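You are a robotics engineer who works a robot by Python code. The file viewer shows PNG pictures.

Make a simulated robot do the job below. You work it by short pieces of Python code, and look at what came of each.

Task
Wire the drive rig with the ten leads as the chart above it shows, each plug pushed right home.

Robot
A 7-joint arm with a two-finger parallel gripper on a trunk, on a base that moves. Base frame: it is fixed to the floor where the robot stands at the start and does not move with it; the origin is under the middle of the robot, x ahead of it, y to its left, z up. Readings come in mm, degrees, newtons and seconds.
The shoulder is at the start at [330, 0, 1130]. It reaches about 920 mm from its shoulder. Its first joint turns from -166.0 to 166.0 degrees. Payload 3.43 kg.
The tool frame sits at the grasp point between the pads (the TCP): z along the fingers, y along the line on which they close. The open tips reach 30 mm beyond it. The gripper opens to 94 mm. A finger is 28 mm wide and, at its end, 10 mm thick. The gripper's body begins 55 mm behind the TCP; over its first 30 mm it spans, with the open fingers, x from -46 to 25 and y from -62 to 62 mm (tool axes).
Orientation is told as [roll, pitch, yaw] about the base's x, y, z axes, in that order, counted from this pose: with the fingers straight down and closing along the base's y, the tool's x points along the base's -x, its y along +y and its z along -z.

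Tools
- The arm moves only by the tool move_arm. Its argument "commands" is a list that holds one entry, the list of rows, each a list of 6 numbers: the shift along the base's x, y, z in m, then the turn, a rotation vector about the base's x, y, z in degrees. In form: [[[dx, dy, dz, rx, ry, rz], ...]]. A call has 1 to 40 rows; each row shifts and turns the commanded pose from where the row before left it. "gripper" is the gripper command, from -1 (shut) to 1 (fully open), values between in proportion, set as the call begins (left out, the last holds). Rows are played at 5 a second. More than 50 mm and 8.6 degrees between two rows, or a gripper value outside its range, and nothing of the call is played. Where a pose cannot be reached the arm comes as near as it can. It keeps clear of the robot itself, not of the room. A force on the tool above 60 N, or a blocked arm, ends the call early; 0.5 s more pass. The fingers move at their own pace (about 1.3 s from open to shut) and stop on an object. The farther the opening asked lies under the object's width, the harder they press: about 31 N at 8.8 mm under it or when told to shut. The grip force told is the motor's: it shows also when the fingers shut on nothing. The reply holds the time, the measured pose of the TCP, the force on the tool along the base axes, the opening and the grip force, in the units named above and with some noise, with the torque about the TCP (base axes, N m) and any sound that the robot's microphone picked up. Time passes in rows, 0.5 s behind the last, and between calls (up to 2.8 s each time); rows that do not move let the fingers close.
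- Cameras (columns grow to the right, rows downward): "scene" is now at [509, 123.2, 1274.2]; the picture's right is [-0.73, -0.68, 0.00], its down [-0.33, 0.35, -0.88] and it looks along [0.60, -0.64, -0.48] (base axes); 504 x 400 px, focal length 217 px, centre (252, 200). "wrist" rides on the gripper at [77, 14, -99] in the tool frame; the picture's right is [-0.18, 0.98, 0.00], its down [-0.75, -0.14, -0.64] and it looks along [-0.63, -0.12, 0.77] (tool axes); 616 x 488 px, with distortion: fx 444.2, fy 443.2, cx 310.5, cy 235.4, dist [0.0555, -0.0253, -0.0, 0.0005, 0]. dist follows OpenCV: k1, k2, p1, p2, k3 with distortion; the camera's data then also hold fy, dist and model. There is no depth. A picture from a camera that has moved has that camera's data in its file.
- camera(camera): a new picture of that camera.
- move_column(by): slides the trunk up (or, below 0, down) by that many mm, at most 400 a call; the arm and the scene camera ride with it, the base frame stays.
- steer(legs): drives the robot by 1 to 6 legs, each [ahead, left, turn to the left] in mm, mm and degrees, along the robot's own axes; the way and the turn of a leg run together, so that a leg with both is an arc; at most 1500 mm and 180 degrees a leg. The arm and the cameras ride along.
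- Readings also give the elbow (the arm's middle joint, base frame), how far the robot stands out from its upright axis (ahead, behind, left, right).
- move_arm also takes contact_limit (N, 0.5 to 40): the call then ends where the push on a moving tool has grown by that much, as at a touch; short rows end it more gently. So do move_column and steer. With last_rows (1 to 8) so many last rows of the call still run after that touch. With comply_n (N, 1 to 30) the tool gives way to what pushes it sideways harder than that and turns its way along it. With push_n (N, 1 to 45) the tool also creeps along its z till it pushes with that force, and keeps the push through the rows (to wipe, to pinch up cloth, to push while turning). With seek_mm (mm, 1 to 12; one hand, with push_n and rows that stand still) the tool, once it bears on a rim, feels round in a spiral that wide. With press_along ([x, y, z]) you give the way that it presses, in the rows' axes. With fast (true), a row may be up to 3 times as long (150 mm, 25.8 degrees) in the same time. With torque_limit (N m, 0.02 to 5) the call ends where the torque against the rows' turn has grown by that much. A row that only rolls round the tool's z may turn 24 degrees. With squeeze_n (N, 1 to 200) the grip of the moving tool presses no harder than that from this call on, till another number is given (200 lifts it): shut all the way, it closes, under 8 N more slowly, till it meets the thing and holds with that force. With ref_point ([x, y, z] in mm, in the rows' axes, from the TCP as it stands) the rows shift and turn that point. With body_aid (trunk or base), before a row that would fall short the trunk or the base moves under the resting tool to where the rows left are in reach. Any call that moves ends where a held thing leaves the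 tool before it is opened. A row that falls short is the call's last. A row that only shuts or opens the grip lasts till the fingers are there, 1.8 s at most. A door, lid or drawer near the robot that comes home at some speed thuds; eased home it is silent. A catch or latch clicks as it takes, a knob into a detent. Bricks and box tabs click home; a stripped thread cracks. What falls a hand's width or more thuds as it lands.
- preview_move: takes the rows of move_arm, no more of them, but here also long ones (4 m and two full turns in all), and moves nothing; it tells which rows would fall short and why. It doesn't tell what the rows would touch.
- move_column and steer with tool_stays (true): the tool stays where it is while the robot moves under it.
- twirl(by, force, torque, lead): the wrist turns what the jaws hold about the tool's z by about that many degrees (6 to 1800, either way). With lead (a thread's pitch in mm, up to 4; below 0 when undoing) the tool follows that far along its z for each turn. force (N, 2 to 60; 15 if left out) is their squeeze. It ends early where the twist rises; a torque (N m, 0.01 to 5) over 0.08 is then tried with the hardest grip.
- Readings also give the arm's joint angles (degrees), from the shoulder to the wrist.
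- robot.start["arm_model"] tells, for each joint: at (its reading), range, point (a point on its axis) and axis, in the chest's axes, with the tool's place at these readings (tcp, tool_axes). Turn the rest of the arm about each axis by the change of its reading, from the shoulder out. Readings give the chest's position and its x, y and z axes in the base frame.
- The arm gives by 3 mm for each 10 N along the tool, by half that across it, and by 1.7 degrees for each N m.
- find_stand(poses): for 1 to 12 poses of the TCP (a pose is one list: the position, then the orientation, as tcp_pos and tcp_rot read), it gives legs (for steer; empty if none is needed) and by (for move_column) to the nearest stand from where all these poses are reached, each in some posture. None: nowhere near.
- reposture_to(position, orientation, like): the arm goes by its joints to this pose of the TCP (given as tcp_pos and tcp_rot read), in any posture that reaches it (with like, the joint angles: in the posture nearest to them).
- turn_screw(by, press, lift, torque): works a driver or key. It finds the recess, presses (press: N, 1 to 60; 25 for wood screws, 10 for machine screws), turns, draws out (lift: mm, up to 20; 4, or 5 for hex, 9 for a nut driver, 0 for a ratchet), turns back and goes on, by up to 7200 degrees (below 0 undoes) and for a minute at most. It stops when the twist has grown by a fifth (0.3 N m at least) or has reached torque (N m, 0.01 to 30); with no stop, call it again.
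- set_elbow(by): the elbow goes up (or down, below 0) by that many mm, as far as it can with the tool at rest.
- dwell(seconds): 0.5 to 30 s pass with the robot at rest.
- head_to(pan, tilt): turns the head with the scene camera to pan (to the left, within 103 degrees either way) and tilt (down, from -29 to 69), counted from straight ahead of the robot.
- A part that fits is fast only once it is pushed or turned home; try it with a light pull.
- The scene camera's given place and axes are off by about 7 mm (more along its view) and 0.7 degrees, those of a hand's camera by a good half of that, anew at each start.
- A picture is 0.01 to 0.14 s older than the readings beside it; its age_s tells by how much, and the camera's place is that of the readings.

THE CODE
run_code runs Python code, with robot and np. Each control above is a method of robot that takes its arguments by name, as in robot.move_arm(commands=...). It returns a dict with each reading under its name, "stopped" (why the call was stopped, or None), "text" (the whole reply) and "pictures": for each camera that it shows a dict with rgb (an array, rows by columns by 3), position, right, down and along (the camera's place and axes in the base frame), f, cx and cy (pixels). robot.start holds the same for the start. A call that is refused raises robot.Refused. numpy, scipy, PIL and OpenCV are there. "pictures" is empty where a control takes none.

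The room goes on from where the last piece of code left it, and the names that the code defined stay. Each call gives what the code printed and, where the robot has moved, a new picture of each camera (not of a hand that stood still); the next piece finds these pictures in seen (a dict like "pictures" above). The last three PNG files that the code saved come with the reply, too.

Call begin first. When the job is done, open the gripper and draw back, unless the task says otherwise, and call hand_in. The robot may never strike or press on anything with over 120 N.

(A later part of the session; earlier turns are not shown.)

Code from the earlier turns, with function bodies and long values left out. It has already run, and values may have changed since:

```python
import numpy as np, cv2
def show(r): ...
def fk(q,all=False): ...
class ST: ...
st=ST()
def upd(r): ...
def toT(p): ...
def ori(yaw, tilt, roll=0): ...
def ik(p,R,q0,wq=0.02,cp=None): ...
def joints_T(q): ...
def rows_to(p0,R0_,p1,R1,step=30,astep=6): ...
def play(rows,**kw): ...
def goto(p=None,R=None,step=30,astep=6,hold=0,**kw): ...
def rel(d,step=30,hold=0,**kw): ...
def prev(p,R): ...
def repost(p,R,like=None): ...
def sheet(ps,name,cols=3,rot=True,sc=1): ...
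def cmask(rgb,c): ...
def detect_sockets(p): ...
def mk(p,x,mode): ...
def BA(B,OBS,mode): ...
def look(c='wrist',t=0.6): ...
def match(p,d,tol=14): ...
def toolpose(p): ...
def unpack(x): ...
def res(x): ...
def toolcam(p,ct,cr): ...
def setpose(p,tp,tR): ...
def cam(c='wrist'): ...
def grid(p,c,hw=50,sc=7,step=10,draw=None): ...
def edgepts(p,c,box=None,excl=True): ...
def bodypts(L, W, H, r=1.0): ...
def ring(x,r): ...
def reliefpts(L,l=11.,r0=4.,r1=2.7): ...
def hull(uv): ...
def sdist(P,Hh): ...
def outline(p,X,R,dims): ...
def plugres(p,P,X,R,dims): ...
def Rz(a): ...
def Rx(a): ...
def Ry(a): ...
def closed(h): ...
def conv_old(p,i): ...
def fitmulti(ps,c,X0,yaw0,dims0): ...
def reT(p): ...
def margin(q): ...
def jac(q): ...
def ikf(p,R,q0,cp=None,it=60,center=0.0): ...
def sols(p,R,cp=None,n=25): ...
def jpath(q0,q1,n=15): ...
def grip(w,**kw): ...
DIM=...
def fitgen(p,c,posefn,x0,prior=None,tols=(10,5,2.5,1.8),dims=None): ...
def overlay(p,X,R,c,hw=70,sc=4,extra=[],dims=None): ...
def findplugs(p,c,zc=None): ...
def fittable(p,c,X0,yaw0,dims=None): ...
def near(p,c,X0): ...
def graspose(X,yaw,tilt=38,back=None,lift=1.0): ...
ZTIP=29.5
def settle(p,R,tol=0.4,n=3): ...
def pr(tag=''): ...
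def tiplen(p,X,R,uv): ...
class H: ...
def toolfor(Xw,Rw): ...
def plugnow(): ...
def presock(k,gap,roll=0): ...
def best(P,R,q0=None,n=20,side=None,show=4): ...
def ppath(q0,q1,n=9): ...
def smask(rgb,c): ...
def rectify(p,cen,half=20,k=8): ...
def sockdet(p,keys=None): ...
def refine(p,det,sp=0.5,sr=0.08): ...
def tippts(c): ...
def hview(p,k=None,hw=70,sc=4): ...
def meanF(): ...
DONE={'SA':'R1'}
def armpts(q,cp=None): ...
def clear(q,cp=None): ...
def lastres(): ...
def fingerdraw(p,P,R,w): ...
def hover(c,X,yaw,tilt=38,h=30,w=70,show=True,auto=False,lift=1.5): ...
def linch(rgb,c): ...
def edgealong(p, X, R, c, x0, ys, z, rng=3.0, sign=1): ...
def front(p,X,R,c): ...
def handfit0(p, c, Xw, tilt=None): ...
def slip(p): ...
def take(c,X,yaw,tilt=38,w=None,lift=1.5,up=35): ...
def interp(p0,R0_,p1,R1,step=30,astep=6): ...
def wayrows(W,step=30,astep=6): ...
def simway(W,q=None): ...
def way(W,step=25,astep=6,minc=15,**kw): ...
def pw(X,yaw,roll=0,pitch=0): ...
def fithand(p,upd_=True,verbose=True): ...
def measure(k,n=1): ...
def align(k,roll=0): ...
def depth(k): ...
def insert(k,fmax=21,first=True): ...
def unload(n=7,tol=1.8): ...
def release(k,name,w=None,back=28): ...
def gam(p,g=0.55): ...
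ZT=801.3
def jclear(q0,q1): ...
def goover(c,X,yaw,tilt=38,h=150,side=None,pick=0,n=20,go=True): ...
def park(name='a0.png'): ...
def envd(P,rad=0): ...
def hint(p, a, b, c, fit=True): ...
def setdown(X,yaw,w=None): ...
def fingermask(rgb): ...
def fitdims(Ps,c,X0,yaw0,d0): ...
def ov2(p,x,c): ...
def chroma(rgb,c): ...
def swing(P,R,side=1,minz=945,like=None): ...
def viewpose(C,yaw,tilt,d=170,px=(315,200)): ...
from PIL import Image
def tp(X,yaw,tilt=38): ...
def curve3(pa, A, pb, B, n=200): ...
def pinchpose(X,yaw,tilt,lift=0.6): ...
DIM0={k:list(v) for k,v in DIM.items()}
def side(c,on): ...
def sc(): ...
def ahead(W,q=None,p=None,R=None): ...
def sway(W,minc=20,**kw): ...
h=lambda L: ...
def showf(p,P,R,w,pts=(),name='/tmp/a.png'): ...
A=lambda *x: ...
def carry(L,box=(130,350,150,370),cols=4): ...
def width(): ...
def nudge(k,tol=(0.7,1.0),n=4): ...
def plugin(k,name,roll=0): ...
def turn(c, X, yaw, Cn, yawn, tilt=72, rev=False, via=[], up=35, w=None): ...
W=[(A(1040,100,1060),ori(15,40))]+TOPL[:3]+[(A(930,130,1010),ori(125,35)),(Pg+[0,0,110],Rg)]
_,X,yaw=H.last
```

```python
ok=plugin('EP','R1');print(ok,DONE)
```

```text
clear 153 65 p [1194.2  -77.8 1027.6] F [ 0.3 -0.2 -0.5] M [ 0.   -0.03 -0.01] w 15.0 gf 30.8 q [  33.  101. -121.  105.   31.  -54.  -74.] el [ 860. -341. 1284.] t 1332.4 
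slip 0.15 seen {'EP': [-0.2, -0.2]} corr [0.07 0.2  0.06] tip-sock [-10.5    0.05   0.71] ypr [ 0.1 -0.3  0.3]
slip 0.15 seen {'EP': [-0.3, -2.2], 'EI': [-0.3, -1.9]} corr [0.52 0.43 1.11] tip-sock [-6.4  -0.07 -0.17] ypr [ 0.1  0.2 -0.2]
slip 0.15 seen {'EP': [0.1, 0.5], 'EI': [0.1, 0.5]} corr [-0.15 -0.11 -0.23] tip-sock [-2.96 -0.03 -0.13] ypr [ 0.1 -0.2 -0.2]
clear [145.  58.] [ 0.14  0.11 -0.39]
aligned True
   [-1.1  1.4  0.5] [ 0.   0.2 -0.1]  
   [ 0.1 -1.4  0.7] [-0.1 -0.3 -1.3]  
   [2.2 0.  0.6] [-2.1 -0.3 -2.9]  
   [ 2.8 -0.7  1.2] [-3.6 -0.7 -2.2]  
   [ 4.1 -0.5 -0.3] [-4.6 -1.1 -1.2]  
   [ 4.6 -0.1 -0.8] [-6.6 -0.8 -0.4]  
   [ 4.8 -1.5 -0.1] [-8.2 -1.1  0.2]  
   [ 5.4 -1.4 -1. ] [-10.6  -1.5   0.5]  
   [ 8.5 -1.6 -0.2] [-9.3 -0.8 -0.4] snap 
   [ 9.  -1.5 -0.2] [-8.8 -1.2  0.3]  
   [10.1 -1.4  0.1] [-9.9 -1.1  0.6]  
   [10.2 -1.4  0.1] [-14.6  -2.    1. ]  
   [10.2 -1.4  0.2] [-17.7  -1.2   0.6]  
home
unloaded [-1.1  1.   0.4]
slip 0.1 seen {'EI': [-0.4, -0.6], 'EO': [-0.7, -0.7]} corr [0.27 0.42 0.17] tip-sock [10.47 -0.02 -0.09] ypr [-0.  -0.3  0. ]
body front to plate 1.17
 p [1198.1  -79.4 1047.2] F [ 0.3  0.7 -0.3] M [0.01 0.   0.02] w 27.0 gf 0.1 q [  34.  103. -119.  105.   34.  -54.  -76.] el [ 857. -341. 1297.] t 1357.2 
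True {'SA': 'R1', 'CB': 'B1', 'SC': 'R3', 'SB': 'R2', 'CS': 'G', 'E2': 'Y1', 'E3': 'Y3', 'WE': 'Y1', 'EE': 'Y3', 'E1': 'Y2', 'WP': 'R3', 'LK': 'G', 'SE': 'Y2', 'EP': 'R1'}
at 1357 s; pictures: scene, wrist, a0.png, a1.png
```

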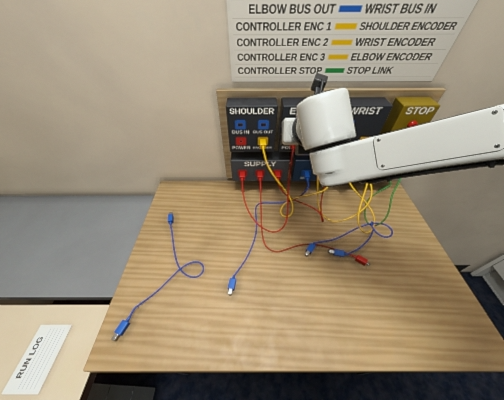

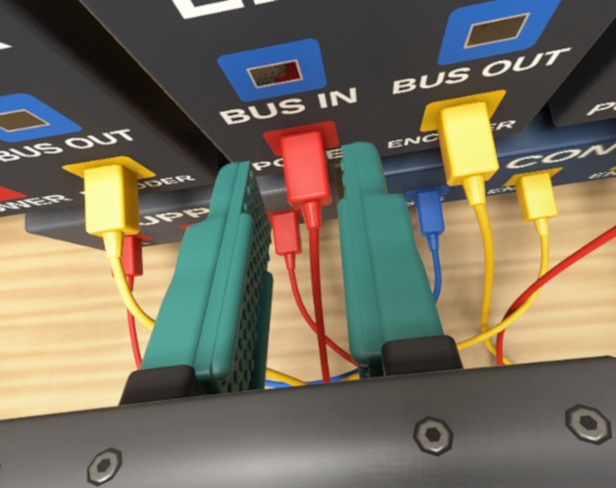

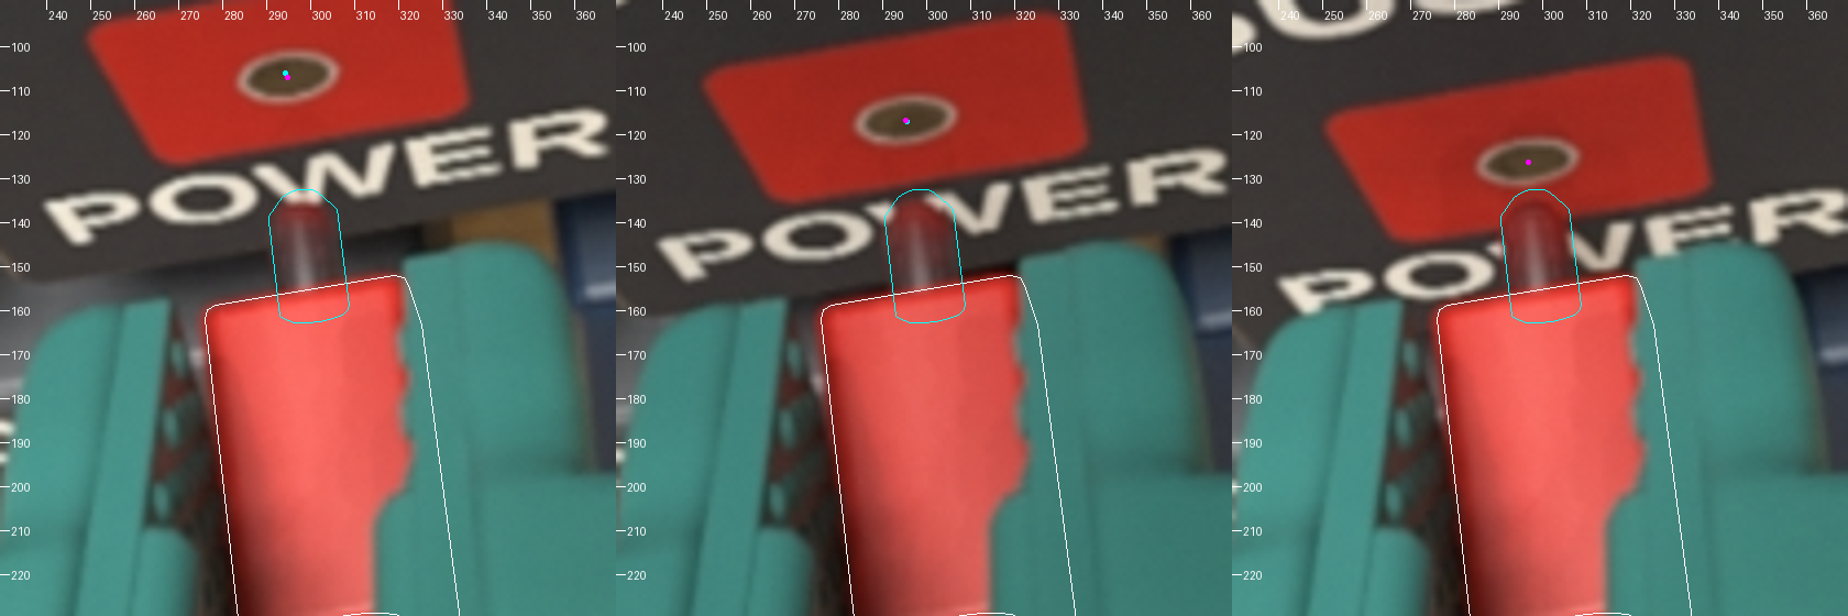

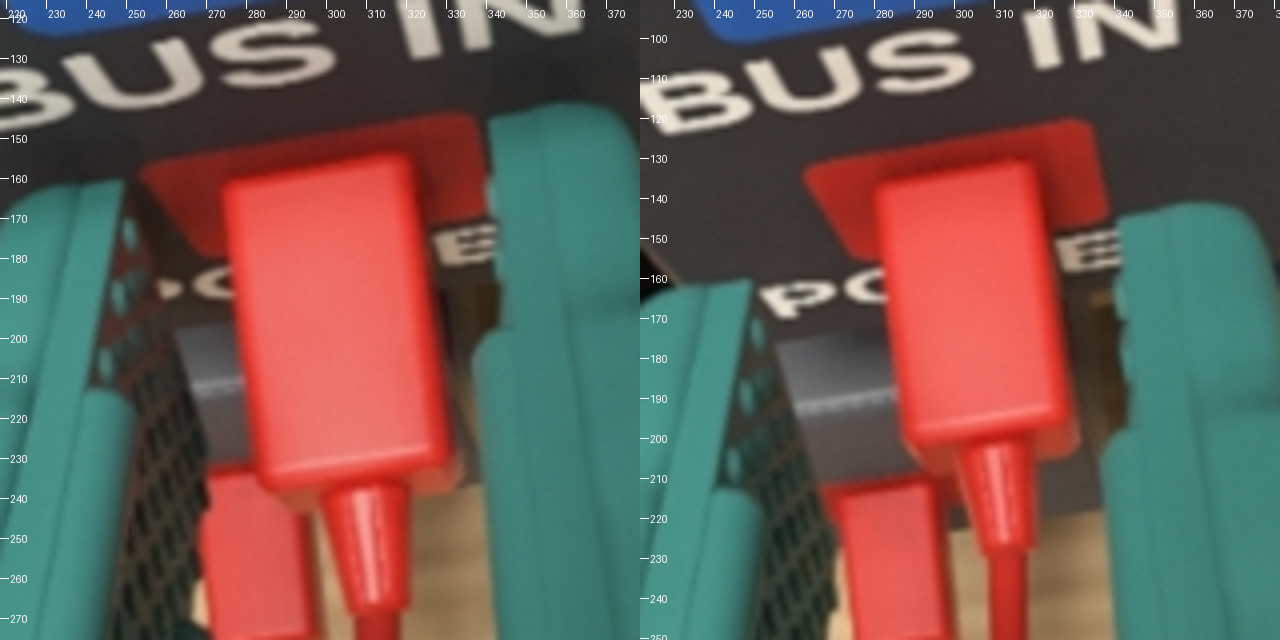

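```python
sway([(st.p+[-60,0,45],st.R)],gripper=1)
ps=[]
for C,yaw,tilt,d,px in [(A(1000,-175,809),0,50,200,(315,190)),(A(1000,-175,809),10,78,200,(315,170))]:
    P,R=viewpose(C,yaw,tilt,d,px=px);print(P.round())
    if sway([(A(P[0],P[1],max(1020,P[2]) if not ps else P[2]+20),R),(P,R)],hold=1): ps.append(look())
pL,pM=ps
Image.fromarray(pL['rgb']).resize((1232,976),Image.BICUBIC).save('/tmp/a.png')
Image.fromarray(pM['rgb']).resize((1232,976),Image.BICUBIC).save('/tmp/b.png')
```

```text
clear 233 140 p [1136.5  -79.5 1094.8] F [-0.4 -0.1 -0.5] M [0.02 0.02 0.01] w 93.9 gf 0.1 q [  40.  108. -114.  120.   36.  -62.  -74.] el [ 833. -369. 1333.] t 1358.5 
[ 976. -176.  887.]
clear 277 230 p [ 974.4 -173.4 1019.9] F [ 0.4 -0.7  0.7] M [ 0.    0.04 -0.03] w 93.9 gf 0.0 q [  60.  105. -122.  145.   27.  -65.  -72.] el [ 742. -465. 1314.] t 1360.9 
clear 144 96 p [ 977.5 -177.3  886. ] F [-0.1 -0.6 -0.6] M [ 0.02 -0.06  0.03] w 93.9 gf 0.0 q [  58.   88. -137.  132.    8.  -65.  -71.] el [ 755. -465. 1192.] t 1362.5 
[1007. -174.  892.]
clear 195 110 p [1006.1 -173.5  911.1] F [ 1.  -0.4 -0.4] M [-0.02 -0.01  0.02] w 93.9 gf 0.1 q [  47.  105. -126.  124.   68.  -48. -105.] el [ 803. -412. 1306.] t 1364.7 
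clear 190 110 p [1008.4 -174.5  892.1] F [-0.4  0.3  0. ] M [ 0.04 -0.05  0.01] w 93.9 gf 0.1 q [  47.  102. -128.  123.   64.  -48. -104.] el [ 809. -412. 1291.] t 1365.4
at 1366 s; pictures: scene, wrist, a.png, b.png
```

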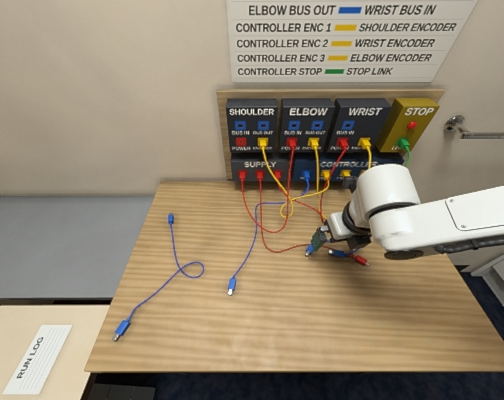

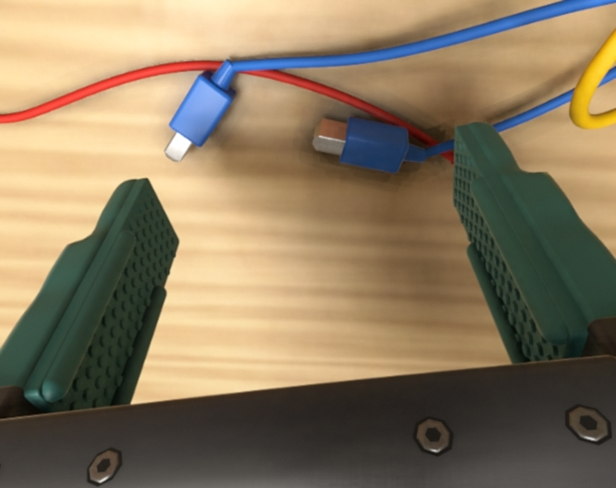

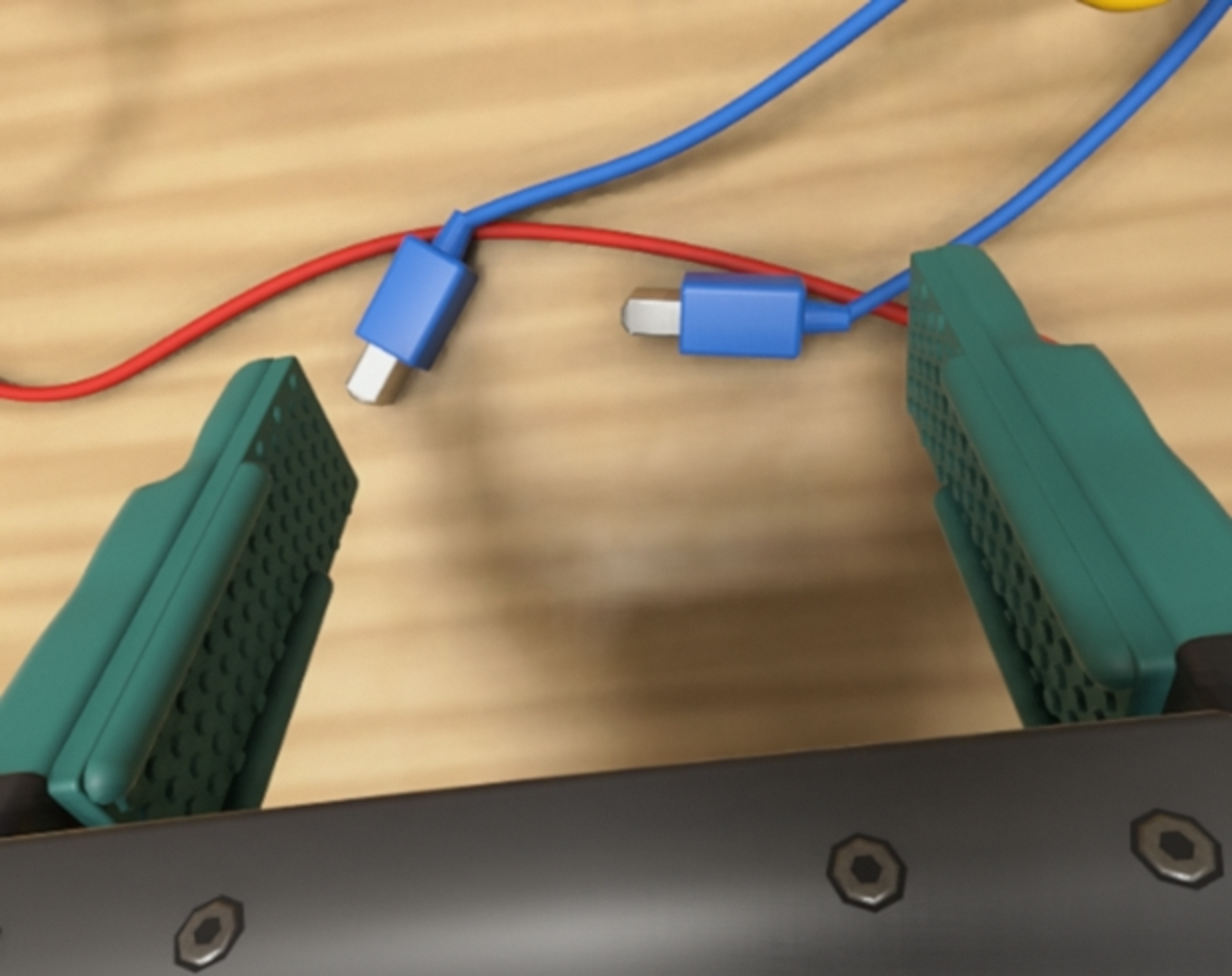

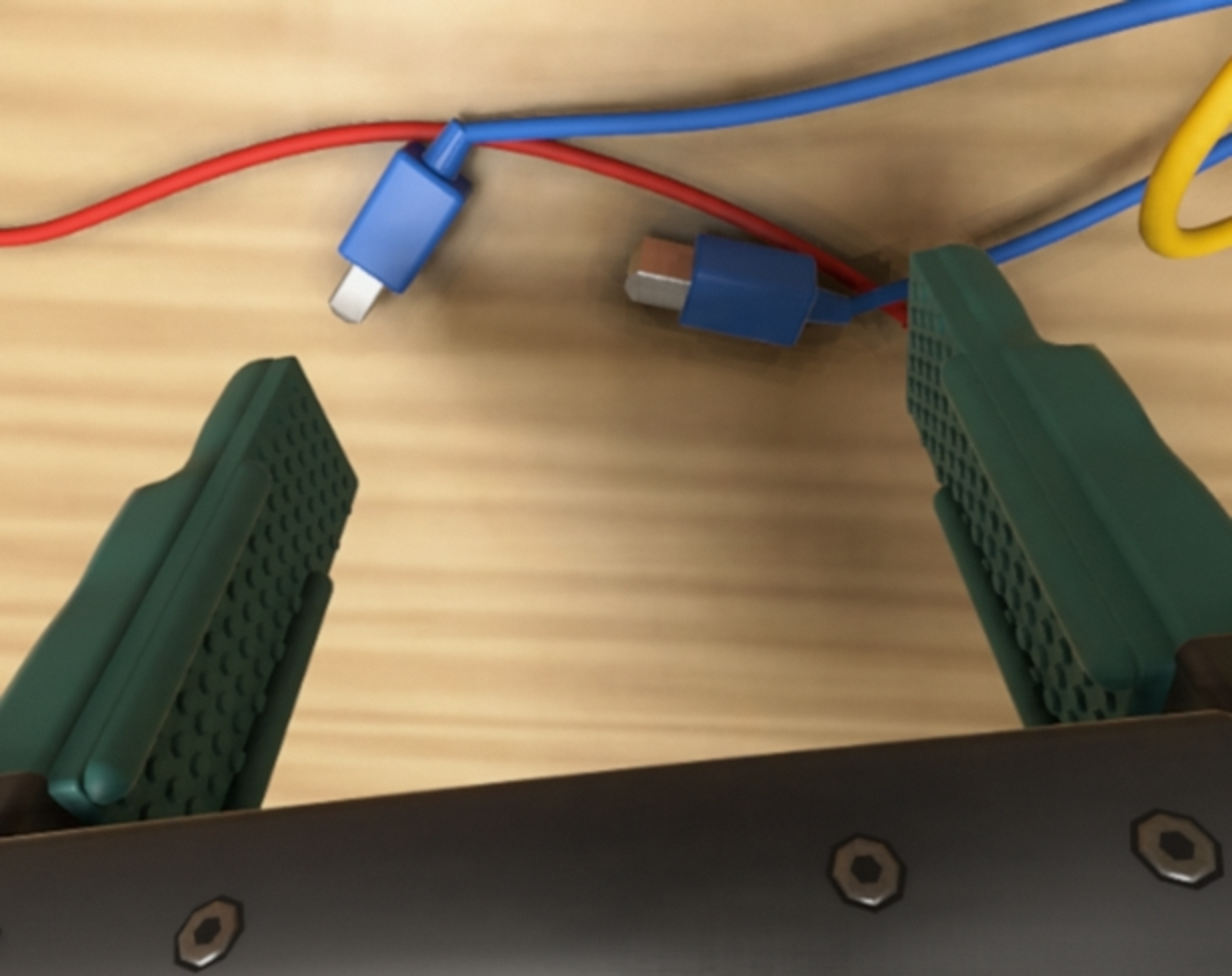

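```python
Hsave=(H.X.copy(),H.R.copy(),H.c)
H.c='b'
for k in ['WI','EO','EI','SO','SI']:
    for roll in (90,-90):
        P,R=presock(k,-13,roll);print(k,roll,P.round());best(P,R,show=3)
print(H.R.round(2),H.X)
```

```text
WI 90 [1213. -242. 1052.]
[  61.   80. -111.   91.   66.   21.  -78.] 69 [94. -2.]
[  62.   69. -102.   86.   30.   16.  -51.] 89 [106.  -2.]
[  61.   54.  -70.   92.  103.  -26. -138.] 106 [92. -2.]
WI -90 [1213. -194. 1053.]
[ 21.  37. -41.  97. 129.  74. -34.] 168 [79. 23.]
[  30.   83. -121.   87.   -0.  -99. -149.] 190 [120.  23.]
[  30.   83. -121.   87.   -1.  -99. -149.] 190 [120.  23.]
EO 90 [1213. -162. 1052.]
[  56.   80. -104.   98.  104.   14. -115.] 67 [94. 10.]
[  56.   80. -104.   98.  104.   14. -116.] 67 [94. 10.]
[ 58.  60. -89.  98.  70.  -5. -99.] 84 [95. 10.]
EO -90 [1213. -114. 1053.]
[  9.  39. -39.  92. 124.  80. -32.] 173 [90. 24.]
[  18.   86. -124.   83.    9. -104. -145.] 218 [120.  24.]
[  18.   86. -125.   84.   10. -104. -144.] 218 [120.  24.]
EI 90 [1213. -102. 1052.]
[  49.   84. -106.   99.  123.   20. -130.] 71 [94. 10.]
[  49.   84. -106.   99.  123.   20. -130.] 71 [94. 10.]
[ 52.  54. -86.  96.  36.  -7. -72.] 95 [96. 10.]
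EI -90 [1213.  -55. 1053.]
[   8.   88. -128.   79.   18. -105. -141.] 250 [133.  23.]
[   8.   88. -128.   79.   18. -105. -141.] 251 [133.  23.]
[   8.   88. -128.   79.   18. -105. -141.] 251 [133.  23.]
SO 90 [1213.  -22. 1052.]
[  38.   89. -111.   98.  135.   30. -135.] 76 [93. 10.]
[  38.   89. -111.   98.  135.   30. -135.] 76 [93. 10.]
[ 40.  46. -77.  94.  23. -13. -68.] 110 [99. 10.]
SO -90 [1213.   26. 1053.]
[-11.  48. -36.  74. 119.  89. -24.] 197 [134.  61.]
[  -3.   86. -127.   67.   23. -105. -143.] 263 [143.  61.]
[  -3.   86. -127.   67.   23. -105. -143.] 263 [143.  61.]
SI 90 [1213.   38. 1052.]
[  30.   92. -113.   96.  142.   35. -137.] 117 [94. 10.]
[ 33.  48. -78.  87.  -6. -11. -38.] 121 [114.  10.]
[ 30.  43. -70.  91.  14. -16. -64.] 122 [94. 10.]
SI -90 [1213.   85. 1053.]
[-20.  54. -32.  61. 117.  90. -18.] 213 [167.  68.]
[ -13.   81. -122.   52.   21. -102. -149.] 265 [144.  68.]
[ -13.   81. -122.   52.   21. -102. -149.] 265 [144.  68.]
[[ 0.63 -0.    0.77]
 [-0.   -1.    0.  ]
 [ 0.77 -0.   -0.63]] [ 3.91 -0.35 42.1 ]
at 1366 s; pictures: none, as the robot has not moved
```

```python
H.X,H.R,H.c=Hsave
def tumble(X,yaw,dirn,rev=False,w=50,back=9,h0=8.0,go=True):
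    # roll the plug over to its left (dirn=+1) or right (-1) with one fingertip
    def geom(X,yaw):
        ex=Rz(yaw)@[1,0,0];ey=Rz(yaw)@[0,1,0]*dirn
        R=ori(yaw+(180 if rev else 0),89.9)
        P=X-ex*back+ey*(w/2-7.5);P[2]=ZT+h0+ZTIP
        return P,R,ey
    P,R,ey=geom(X,yaw)
    if not sway([(P+[0,0,75],R),(P-ey*10+[0,0,30],R)],gripper=w/47-1,hold=1): return
    p=look();X2,y2,e,n=fittable(p,'b',X,yaw);print('fit',X2.round(1),round(y2,1),round(e,2),n)
    if e<1.2 and np.linalg.norm(X2-X)<5: X,yaw=X2,y2
    P,R,ey=geom(X,yaw)
    goto(P-ey*5+[0,0,10],R,step=8);goto(P-ey*5,R,step=4,hold=1);L=[look()]
    arc=[(0.8,0),(2.2,1.9),(3.9,3.8),(5.7,5.4),(7.8,6.8),(10,7.8),(12.3,8.5),(14.6,8.9),(17,9),(20,9.5)]
    cur=st.p.copy()*0+P-ey*5;prev_=A(-5,0)
    for seg in (arc[:5],arc[5:]):
        rows=[]
        for a in seg:
            d=ey*(a[0]-prev_[0])+A(0,0,a[1]-prev_[1]);prev_=A(*a)
            rows+=rows_to(np.zeros(3),np.eye(3),d,np.eye(3),3)
        play(rows);L.append(look())
    rel(A(0,0,25)-ey*3,step=8);L.append(look())
    sheet([l['rgb'][60:330,150:470] for l in L],'/tmp/a.png',cols=4,rot=False,sc=1.5)
    return L[-1]
X,yaw=hint(pL,(401,158),(341,159),'b')
print(ahead([(A(990,-190,930),ori(-95,89.9))]))
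sway([(st.p+[-20,0,40],st.R),(A(980,-190,935),ori(-95,89.9))])
p=tumble(X,yaw,+1,rev=True)
```

```text
hint [1012.7 -189.3  808.8] 81.5 25.5
fit [1013.8 -189.4  808.8] 79.8 0.65 230
(array([183.84, 112.76]), array([  51.1 ,   99.26, -114.19,  121.29,   85.36,  -64.67,  -15.05]))
clear 223 132 p [ 987.9 -176.   932.4] F [ 0.6 -0.8  0. ] M [-0.02  0.02  0.01] w 93.9 gf 0.1 q [  50.  106. -123.  130.   67.  -51. -103.] el [ 788. -426. 1316.] t 1366.9 
clear 193 162 p [ 982.4 -188.8  933.5] F [-0.3  0.5  0.9] M [ 0.04 -0.05  0.02] w 93.9 gf 0.0 q [  52.   98. -113.  123.   84.  -67.  -14.] el [ 789. -439. 1274.] t 1370.9 
clear 173 147 p [ 993.6 -195.9  913.2] F [ 0.5 -0.7 -0.6] M [-0.01 -0.03 -0.02] w 51.0 gf 0.1 q [  52.   96. -114.  120.   83.  -66.  -11.] el [ 791. -441. 1260.] t 1371.9 
clear 148 122 p [1004.3 -196.5  868.9] F [-0.5 -1.2  0.1] M [ 0.   -0.01  0.  ] w 51.0 gf 0.1 q [  49.   91. -118.  114.   78.  -64.  -12.] el [ 802. -427. 1224.] t 1372.7 
fit [1012.4 -188.6  808.8] 81.7 0.96 201
at 1382 s; pictures: scene, wrist, a.png
```

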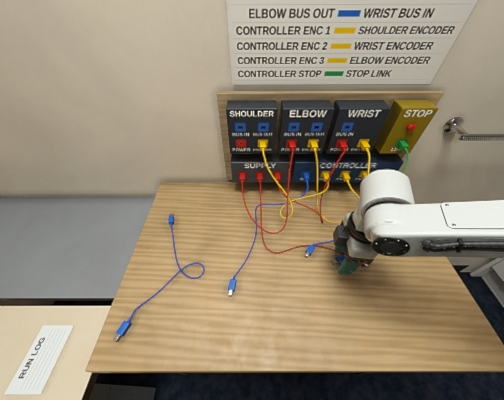

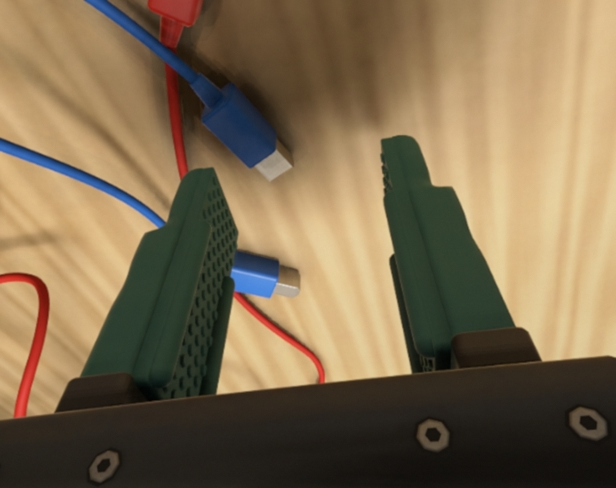

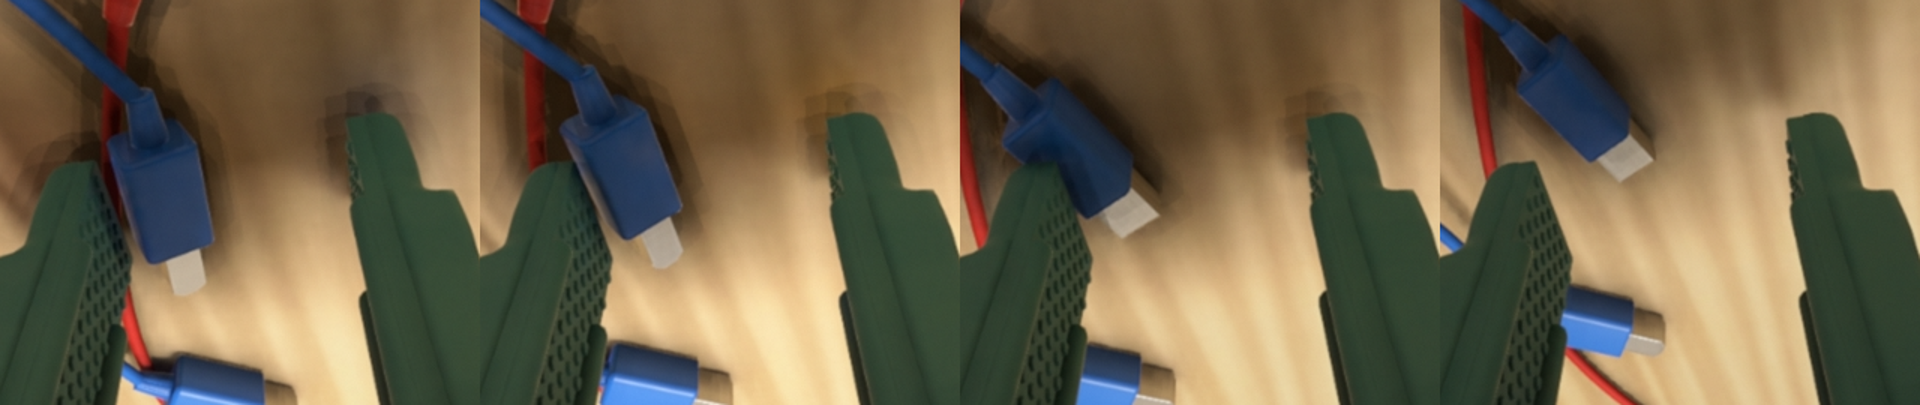

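```python
ps=[]
rel([0,0,30],gripper=1)
for C,yaw,tilt,d,px in [(A(1005,-205,809),-60,55,200,(315,180)),(A(1005,-205,809),30,25,200,(315,180))]:
    P,R=viewpose(C,yaw,tilt,d,px=px);print(P.round())
    if sway([(A(P[0],P[1],940),R),(P,R)],hold=1): ps.append(look())
sheet([q['rgb'][80:290,190:440] for q in ps],'/tmp/a.png',cols=2,rot=False,sc=3.6)
```

```text
[ 994. -187.  888.]
clear 226 158 p [ 990.9 -186.7  941.8] F [ 1.1 -0.8  0. ] M [-0.02  0.02 -0.01] w 93.8 gf 0.2 q [  36.  104. -128.  128.   61.  -84.  -21.] el [ 850. -354. 1308.] t 1385.2 
clear 191 105 p [ 995.3 -186.7  887.7] F [ 0.5 -0.2  0. ] M [ 0.02  0.03 -0.01] w 93.8 gf 0.0 q [  34.   96. -132.  123.   56.  -84.  -20.] el [ 858. -353. 1256.] t 1386.4 
[ 955. -235.  867.]
clear 121 122 p [ 954.9 -236.   941.7] F [ 0.2 -0.2 -0.2] M [-0.02 -0.05  0.03] w 93.8 gf 0.1 q [  90.   82. -132.  121.  -49.  -13.  -66.] el [ 566. -534. 1156.] t 1390.8 
clear 46 48 p [ 954.6 -234.2  866.9] F [ 1.  -0.2  0. ] M [-0.02 -0.02  0.03] w 93.8 gf 0.1 q [  94.   68. -133.  111.  -58.   -7.  -70.] el [ 540. -508. 1072.] t 1392.0
at 1393 s; pictures: scene, wrist, a.png
```

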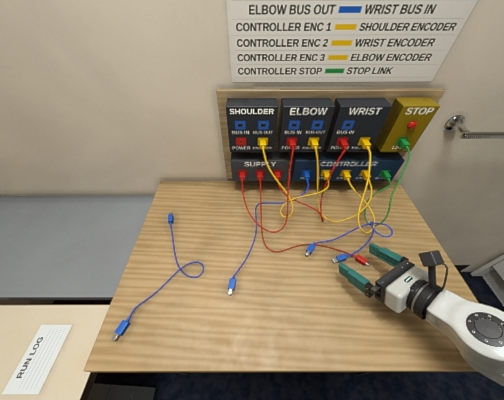

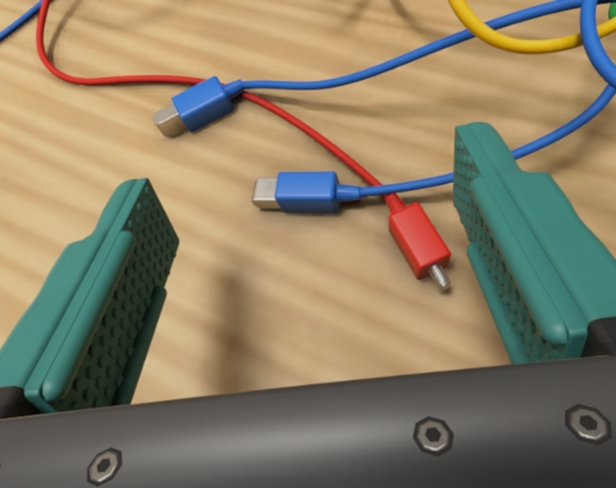

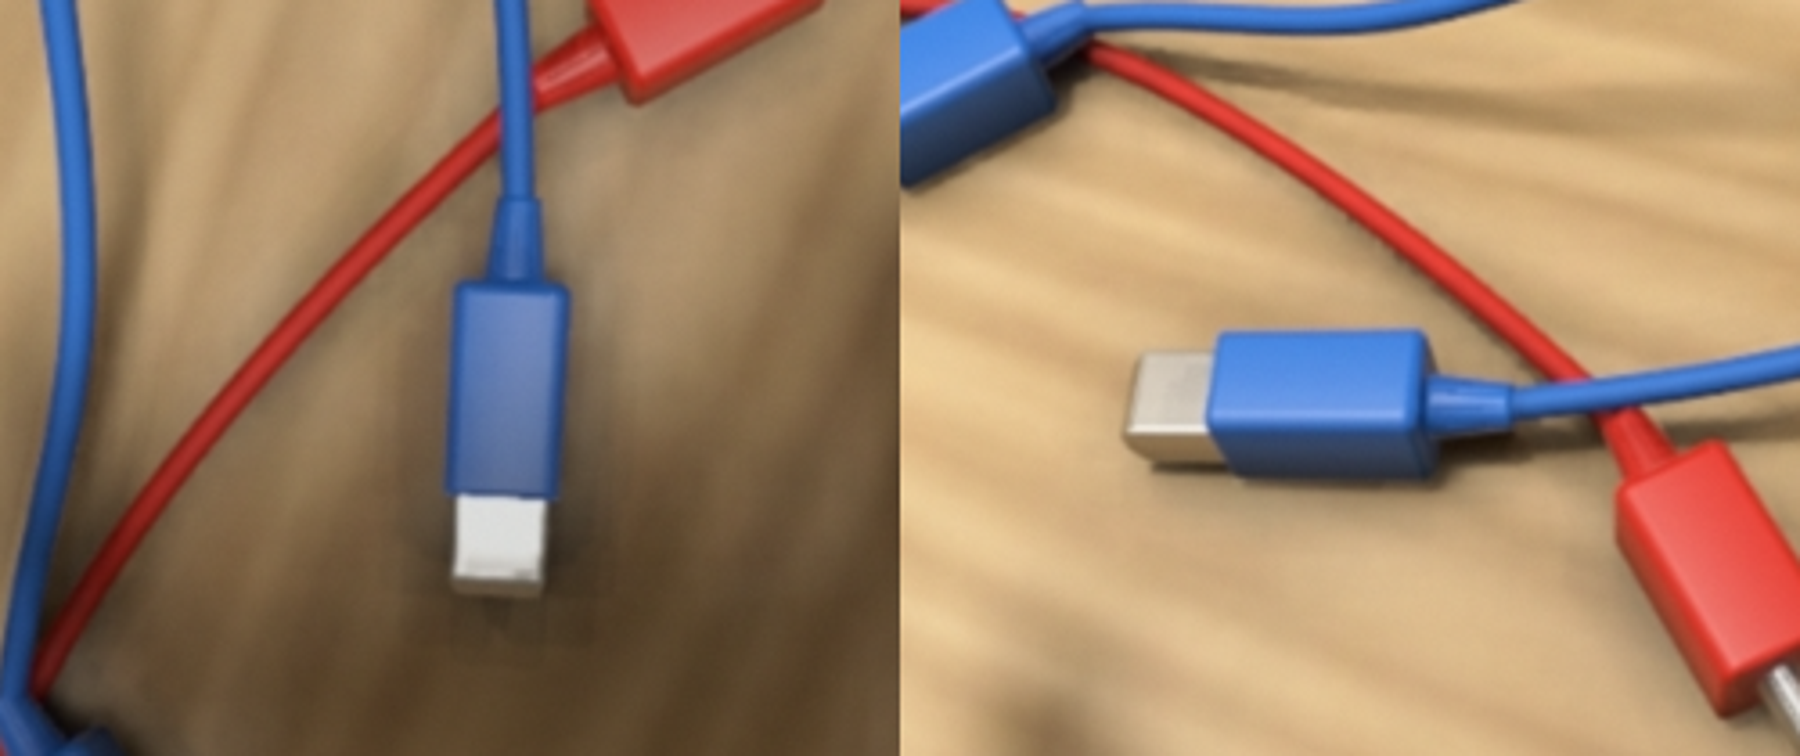

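```python
pN=ps
DIM0['b']=[25.6,15.3,13.5,10,3.8,2.5];side('b',True)
X,yaw=hint(pN[0],(332,160),(330,217),'b')
try: print(fitdims(pN,'b',X,yaw,DIM['b']))
except Exception as e: print('fitdims',e)
Pg,Rg=graspose(X,yaw,42)[:2]
W=[(st.p+[0,0,110],st.R),(A(960,-230,1000),ori(60,20)),(A(985,-225,990),ori(95,38)),(Pg+[0,0,110],Rg)]
simway(W+[(Pg,Rg)])
```

```text
hint [ 992.6 -192.5  808.9] 109.4 24.6
fit [ 993.3 -193.   808.9] 108.4 0.4 221
b [ 993.19 -192.78  810.46  108.34   25.63   13.41   12.44   10.      3.8     2.5 ] bottom 804.2386722613483 0.5062311904174805
[ 993.19 -192.78  810.46  108.34   25.63   13.41   12.44   10.      3.8     2.5 ]
  sim [ 955. -234.  977.] [  88.   88. -131.  125.  -46.  -16.  -64.] clear [73. 75.] err 0.0
  sim [ 960. -230. 1000.] [  93.   70. -111.  109.  -44.   36.  -82.] clear [156. 160.] err 0.0
  sim [ 985. -225.  990.] [  70.   82. -108.   88.  -42.   67.  -95.] clear [167. 156.] err 0.0
  sim [1004. -225.  942.] [  60.   81. -111.   74.  -44.   76. -108.] clear [131. 112.] err 0.0
  sim [1004. -225.  832.] [  56.   71. -115.   62.  -46.   74. -117.] clear [69. 34.] err 0.0
   every row is in reach
at 1393 s; pictures: scene, wrist
```

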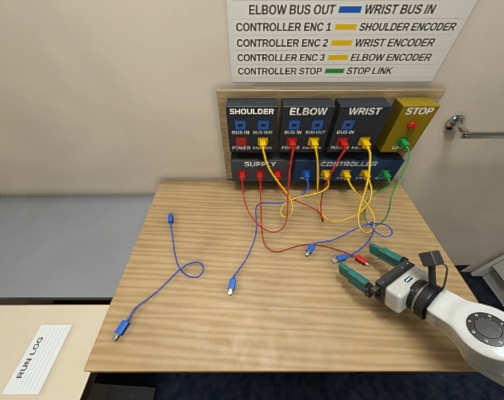

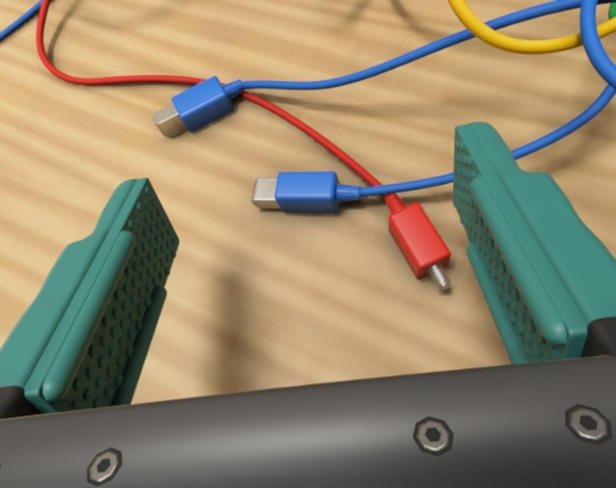

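```python
DIM0['b']=[25.6,15.3,13.4,10,3.8,2.5];side('b',True)
if sway(W): r_=hover('b',X,yaw,42,h=35,w=44)
```

```text
clear 157 158 p [ 953.4 -234.   976.6] F [-0.5 -0.4 -0.4] M [-0.    0.03  0.03] w 93.8 gf 0.1 q [  88.   88. -131.  125.  -46.  -16.  -64.] el [ 577. -539. 1198.] t 1394.7 
clear 159 174 p [ 960.7 -230.4  999.1] F [-0.4 -0.6  0.8] M [ 0.02 -0.03  0.02] w 93.8 gf 0.0 q [  93.   70. -111.  109.  -43.   36.  -84.] el [ 554. -515. 1096.] t 1396.3 
clear 178 154 p [ 987.4 -225.1  991.1] F [-0.3 -0.2  0.4] M [0.02 0.04 0.01] w 93.8 gf 0.2 q [  70.   83. -109.   88.  -40.   67.  -96.] el [ 696. -499. 1178.] t 1398.1 
clear 134 115 p [1003.1 -225.4  942.4] F [0.8 0.8 0.3] M [0.02 0.01 0.01] w 93.8 gf 0.1 q [  61.   81. -111.   75.  -43.   76. -108.] el [ 742. -468. 1163.] t 1399.2 
plug [ 993.  -191.8  808.9] 108.3 0.62 235
at 1402 s; pictures: scene, wrist, a0.png
```

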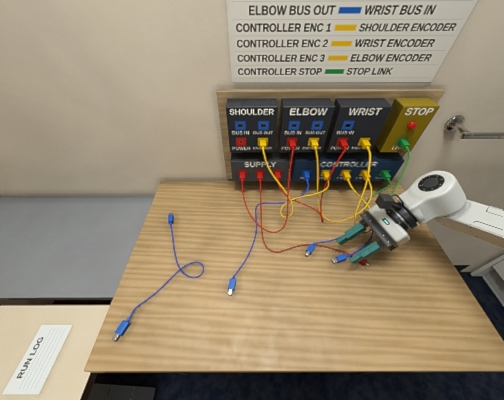

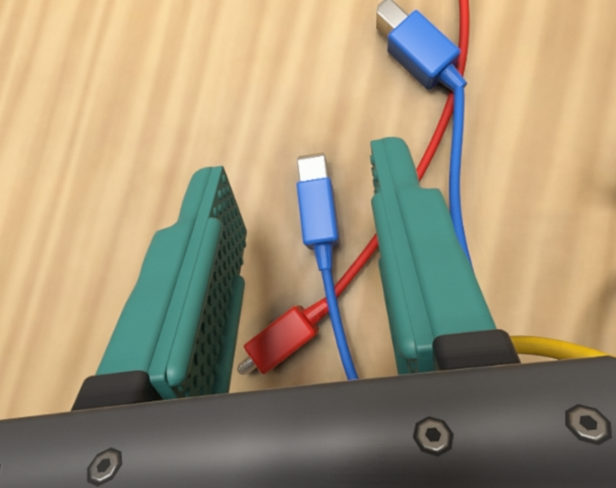

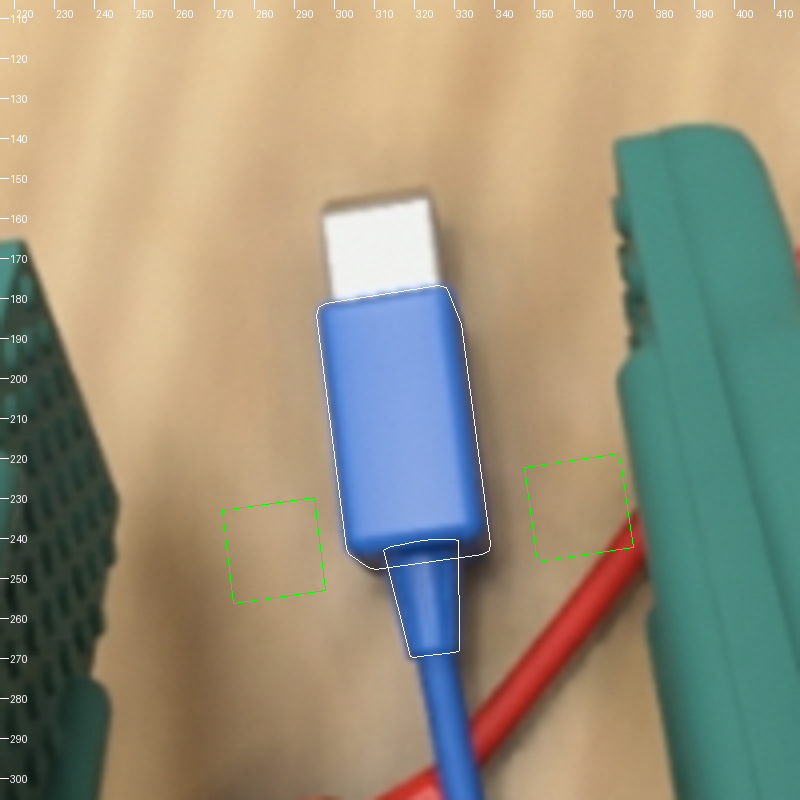

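```python
_,X,yaw=H.last
r_=take('b',X,yaw,42,w=20);print(H.X.round(1),width())
```

```text
plug [ 993.7 -193.   808.9] 106.6 0.49 168
down p [1005.5 -225.8  830.4] F [ 0.4 -0.2 -0.2] M [ 0.02 -0.    0.  ] w 20.5 gf 0.0 q [  57.   71. -116.   62.  -46.   74. -117.] el [ 753. -436. 1099.] t 1406.4 
shut p [1005.  -225.9  830.9] F [0.3 0.2 0.1] M [-0.01  0.01  0.04] w 12.8 gf 31.3 q [  57.   71. -116.   62.  -46.   74. -117.] el [ 749. -440. 1099.] t 1408.6 
in hand [ 4.75 -0.35 37.94] edge 87
slip 0.0 [ 4.7 -0.3 37.9] 12.8
at 1410 s; pictures: scene, wrist, a0.png
```

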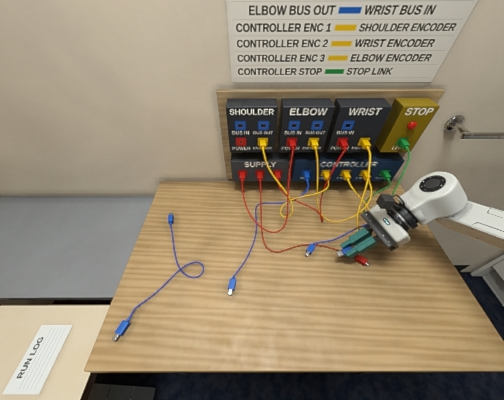

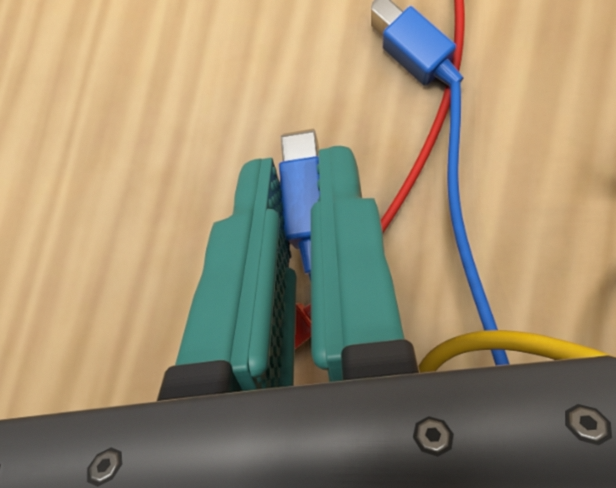

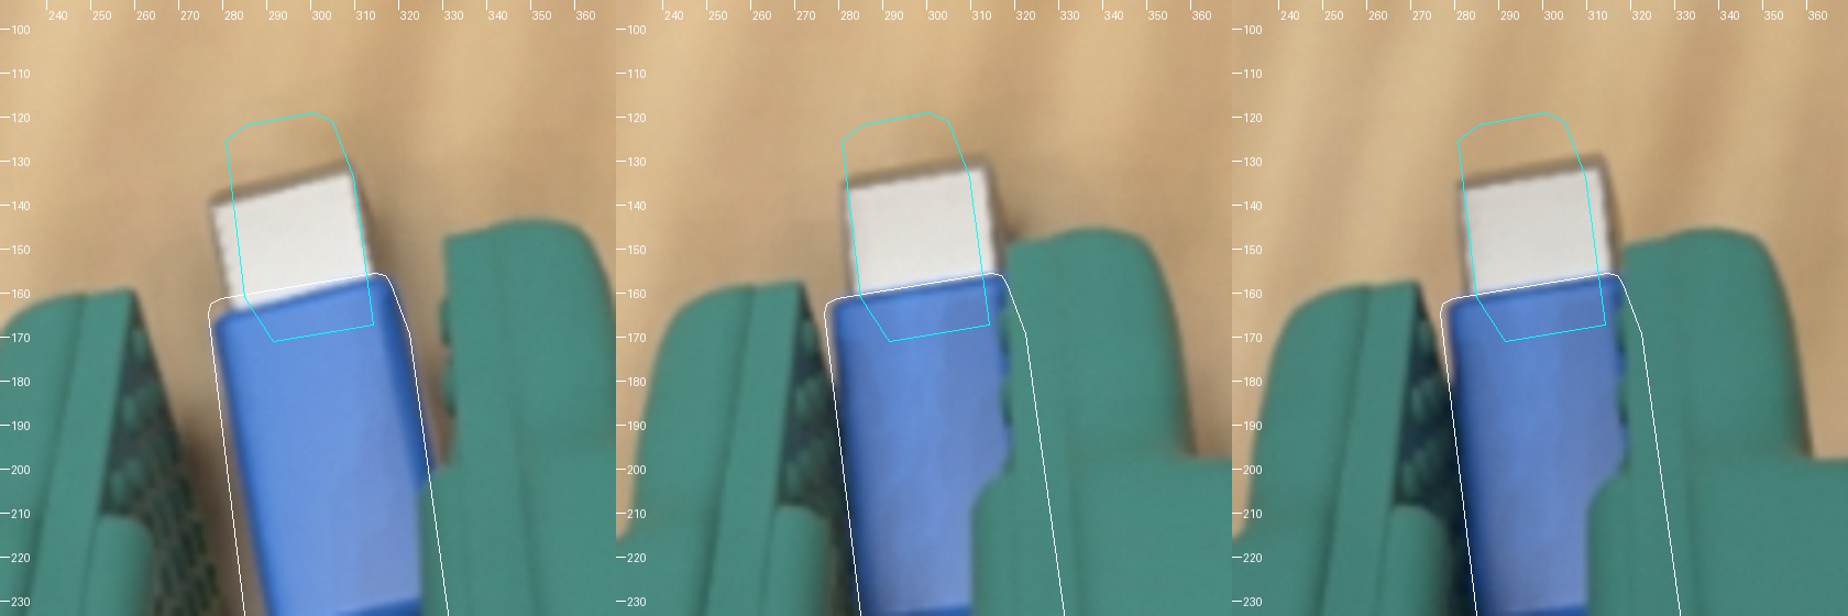

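```python
def proud():
    ax=H.R[:,0];return float((H.X-A(13.5,0,ZTIP))@ax)
print('proud',proud())
p=look();Xw,Rw=plugnow()[:2];print(Xw.round(1))
yw=np.degrees(np.arctan2(Rw[1,0],Rw[0,0]))
Xn=A(975,-188,0)
sway([pw([Xn[0],Xn[1],ZT+7.7+8],115)],step=8,hold=1)
rel([0,0,-10],step=1.5,contact_limit=3);pr('down');rel([0,0,0.5])
grip(24);rel([0,0,18],step=6);p=look()
X,yaw,e,n=fittable(p,'b',A(975,-188,ZT+7.65),115);print(X,yaw,e,n)
r_=take('b',X,yaw,42,w=23);print(H.X.round(1),width(),'proud',proud())
```

```text
proud 0.43121872890240454
[ 994.8 -196.5  844.7]
clear 75 40 p [ 988.9 -216.   840.6] F [ 0.7 -0.1  0. ] M [-0.01 -0.04  0.01] w 12.8 gf 31.4 q [  56.   72. -116.   64.  -48.   77. -119.] el [ 759. -434. 1105.] t 1412.4 
down p [ 988.6 -216.7  830.3] F [ 1.6 -1.3  2.1] M [ 0.03  0.01 -0.02] w 12.8 gf 31.2 q [  56.   71. -116.   63.  -48.   77. -120.] el [ 759. -432. 1100.] t 1414.2 
[ 975.36 -182.74  808.95] 109.44971334332322 1.0068338961367784 46
plug [ 976.1 -179.3  808.9] 105.1 0.92 42
down p [ 986.5 -214.3  829.9] F [ 0.4  0.6 -0.2] M [ 0.02 -0.03 -0.02] w 23.9 gf 0.4 q [  58.   72. -117.   67.  -47.   72. -116.] el [ 745. -445. 1103.] t 1421.3 
shut p [ 987.8 -215.9  830.9] F [0.1 0.4 1.5] M [0.01 0.01 0.04] w 12.9 gf 31.2 q [  58.   72. -117.   67.  -47.   72. -116.] el [ 747. -445. 1101.] t 1424.0 
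in hand [ 4.9  -0.35 38.02] edge 27
slip 0.05 [ 4.9 -0.4 38. ] 12.9 proud 0.5284526134474425
at 1426 s; pictures: scene, wrist, a0.png
```

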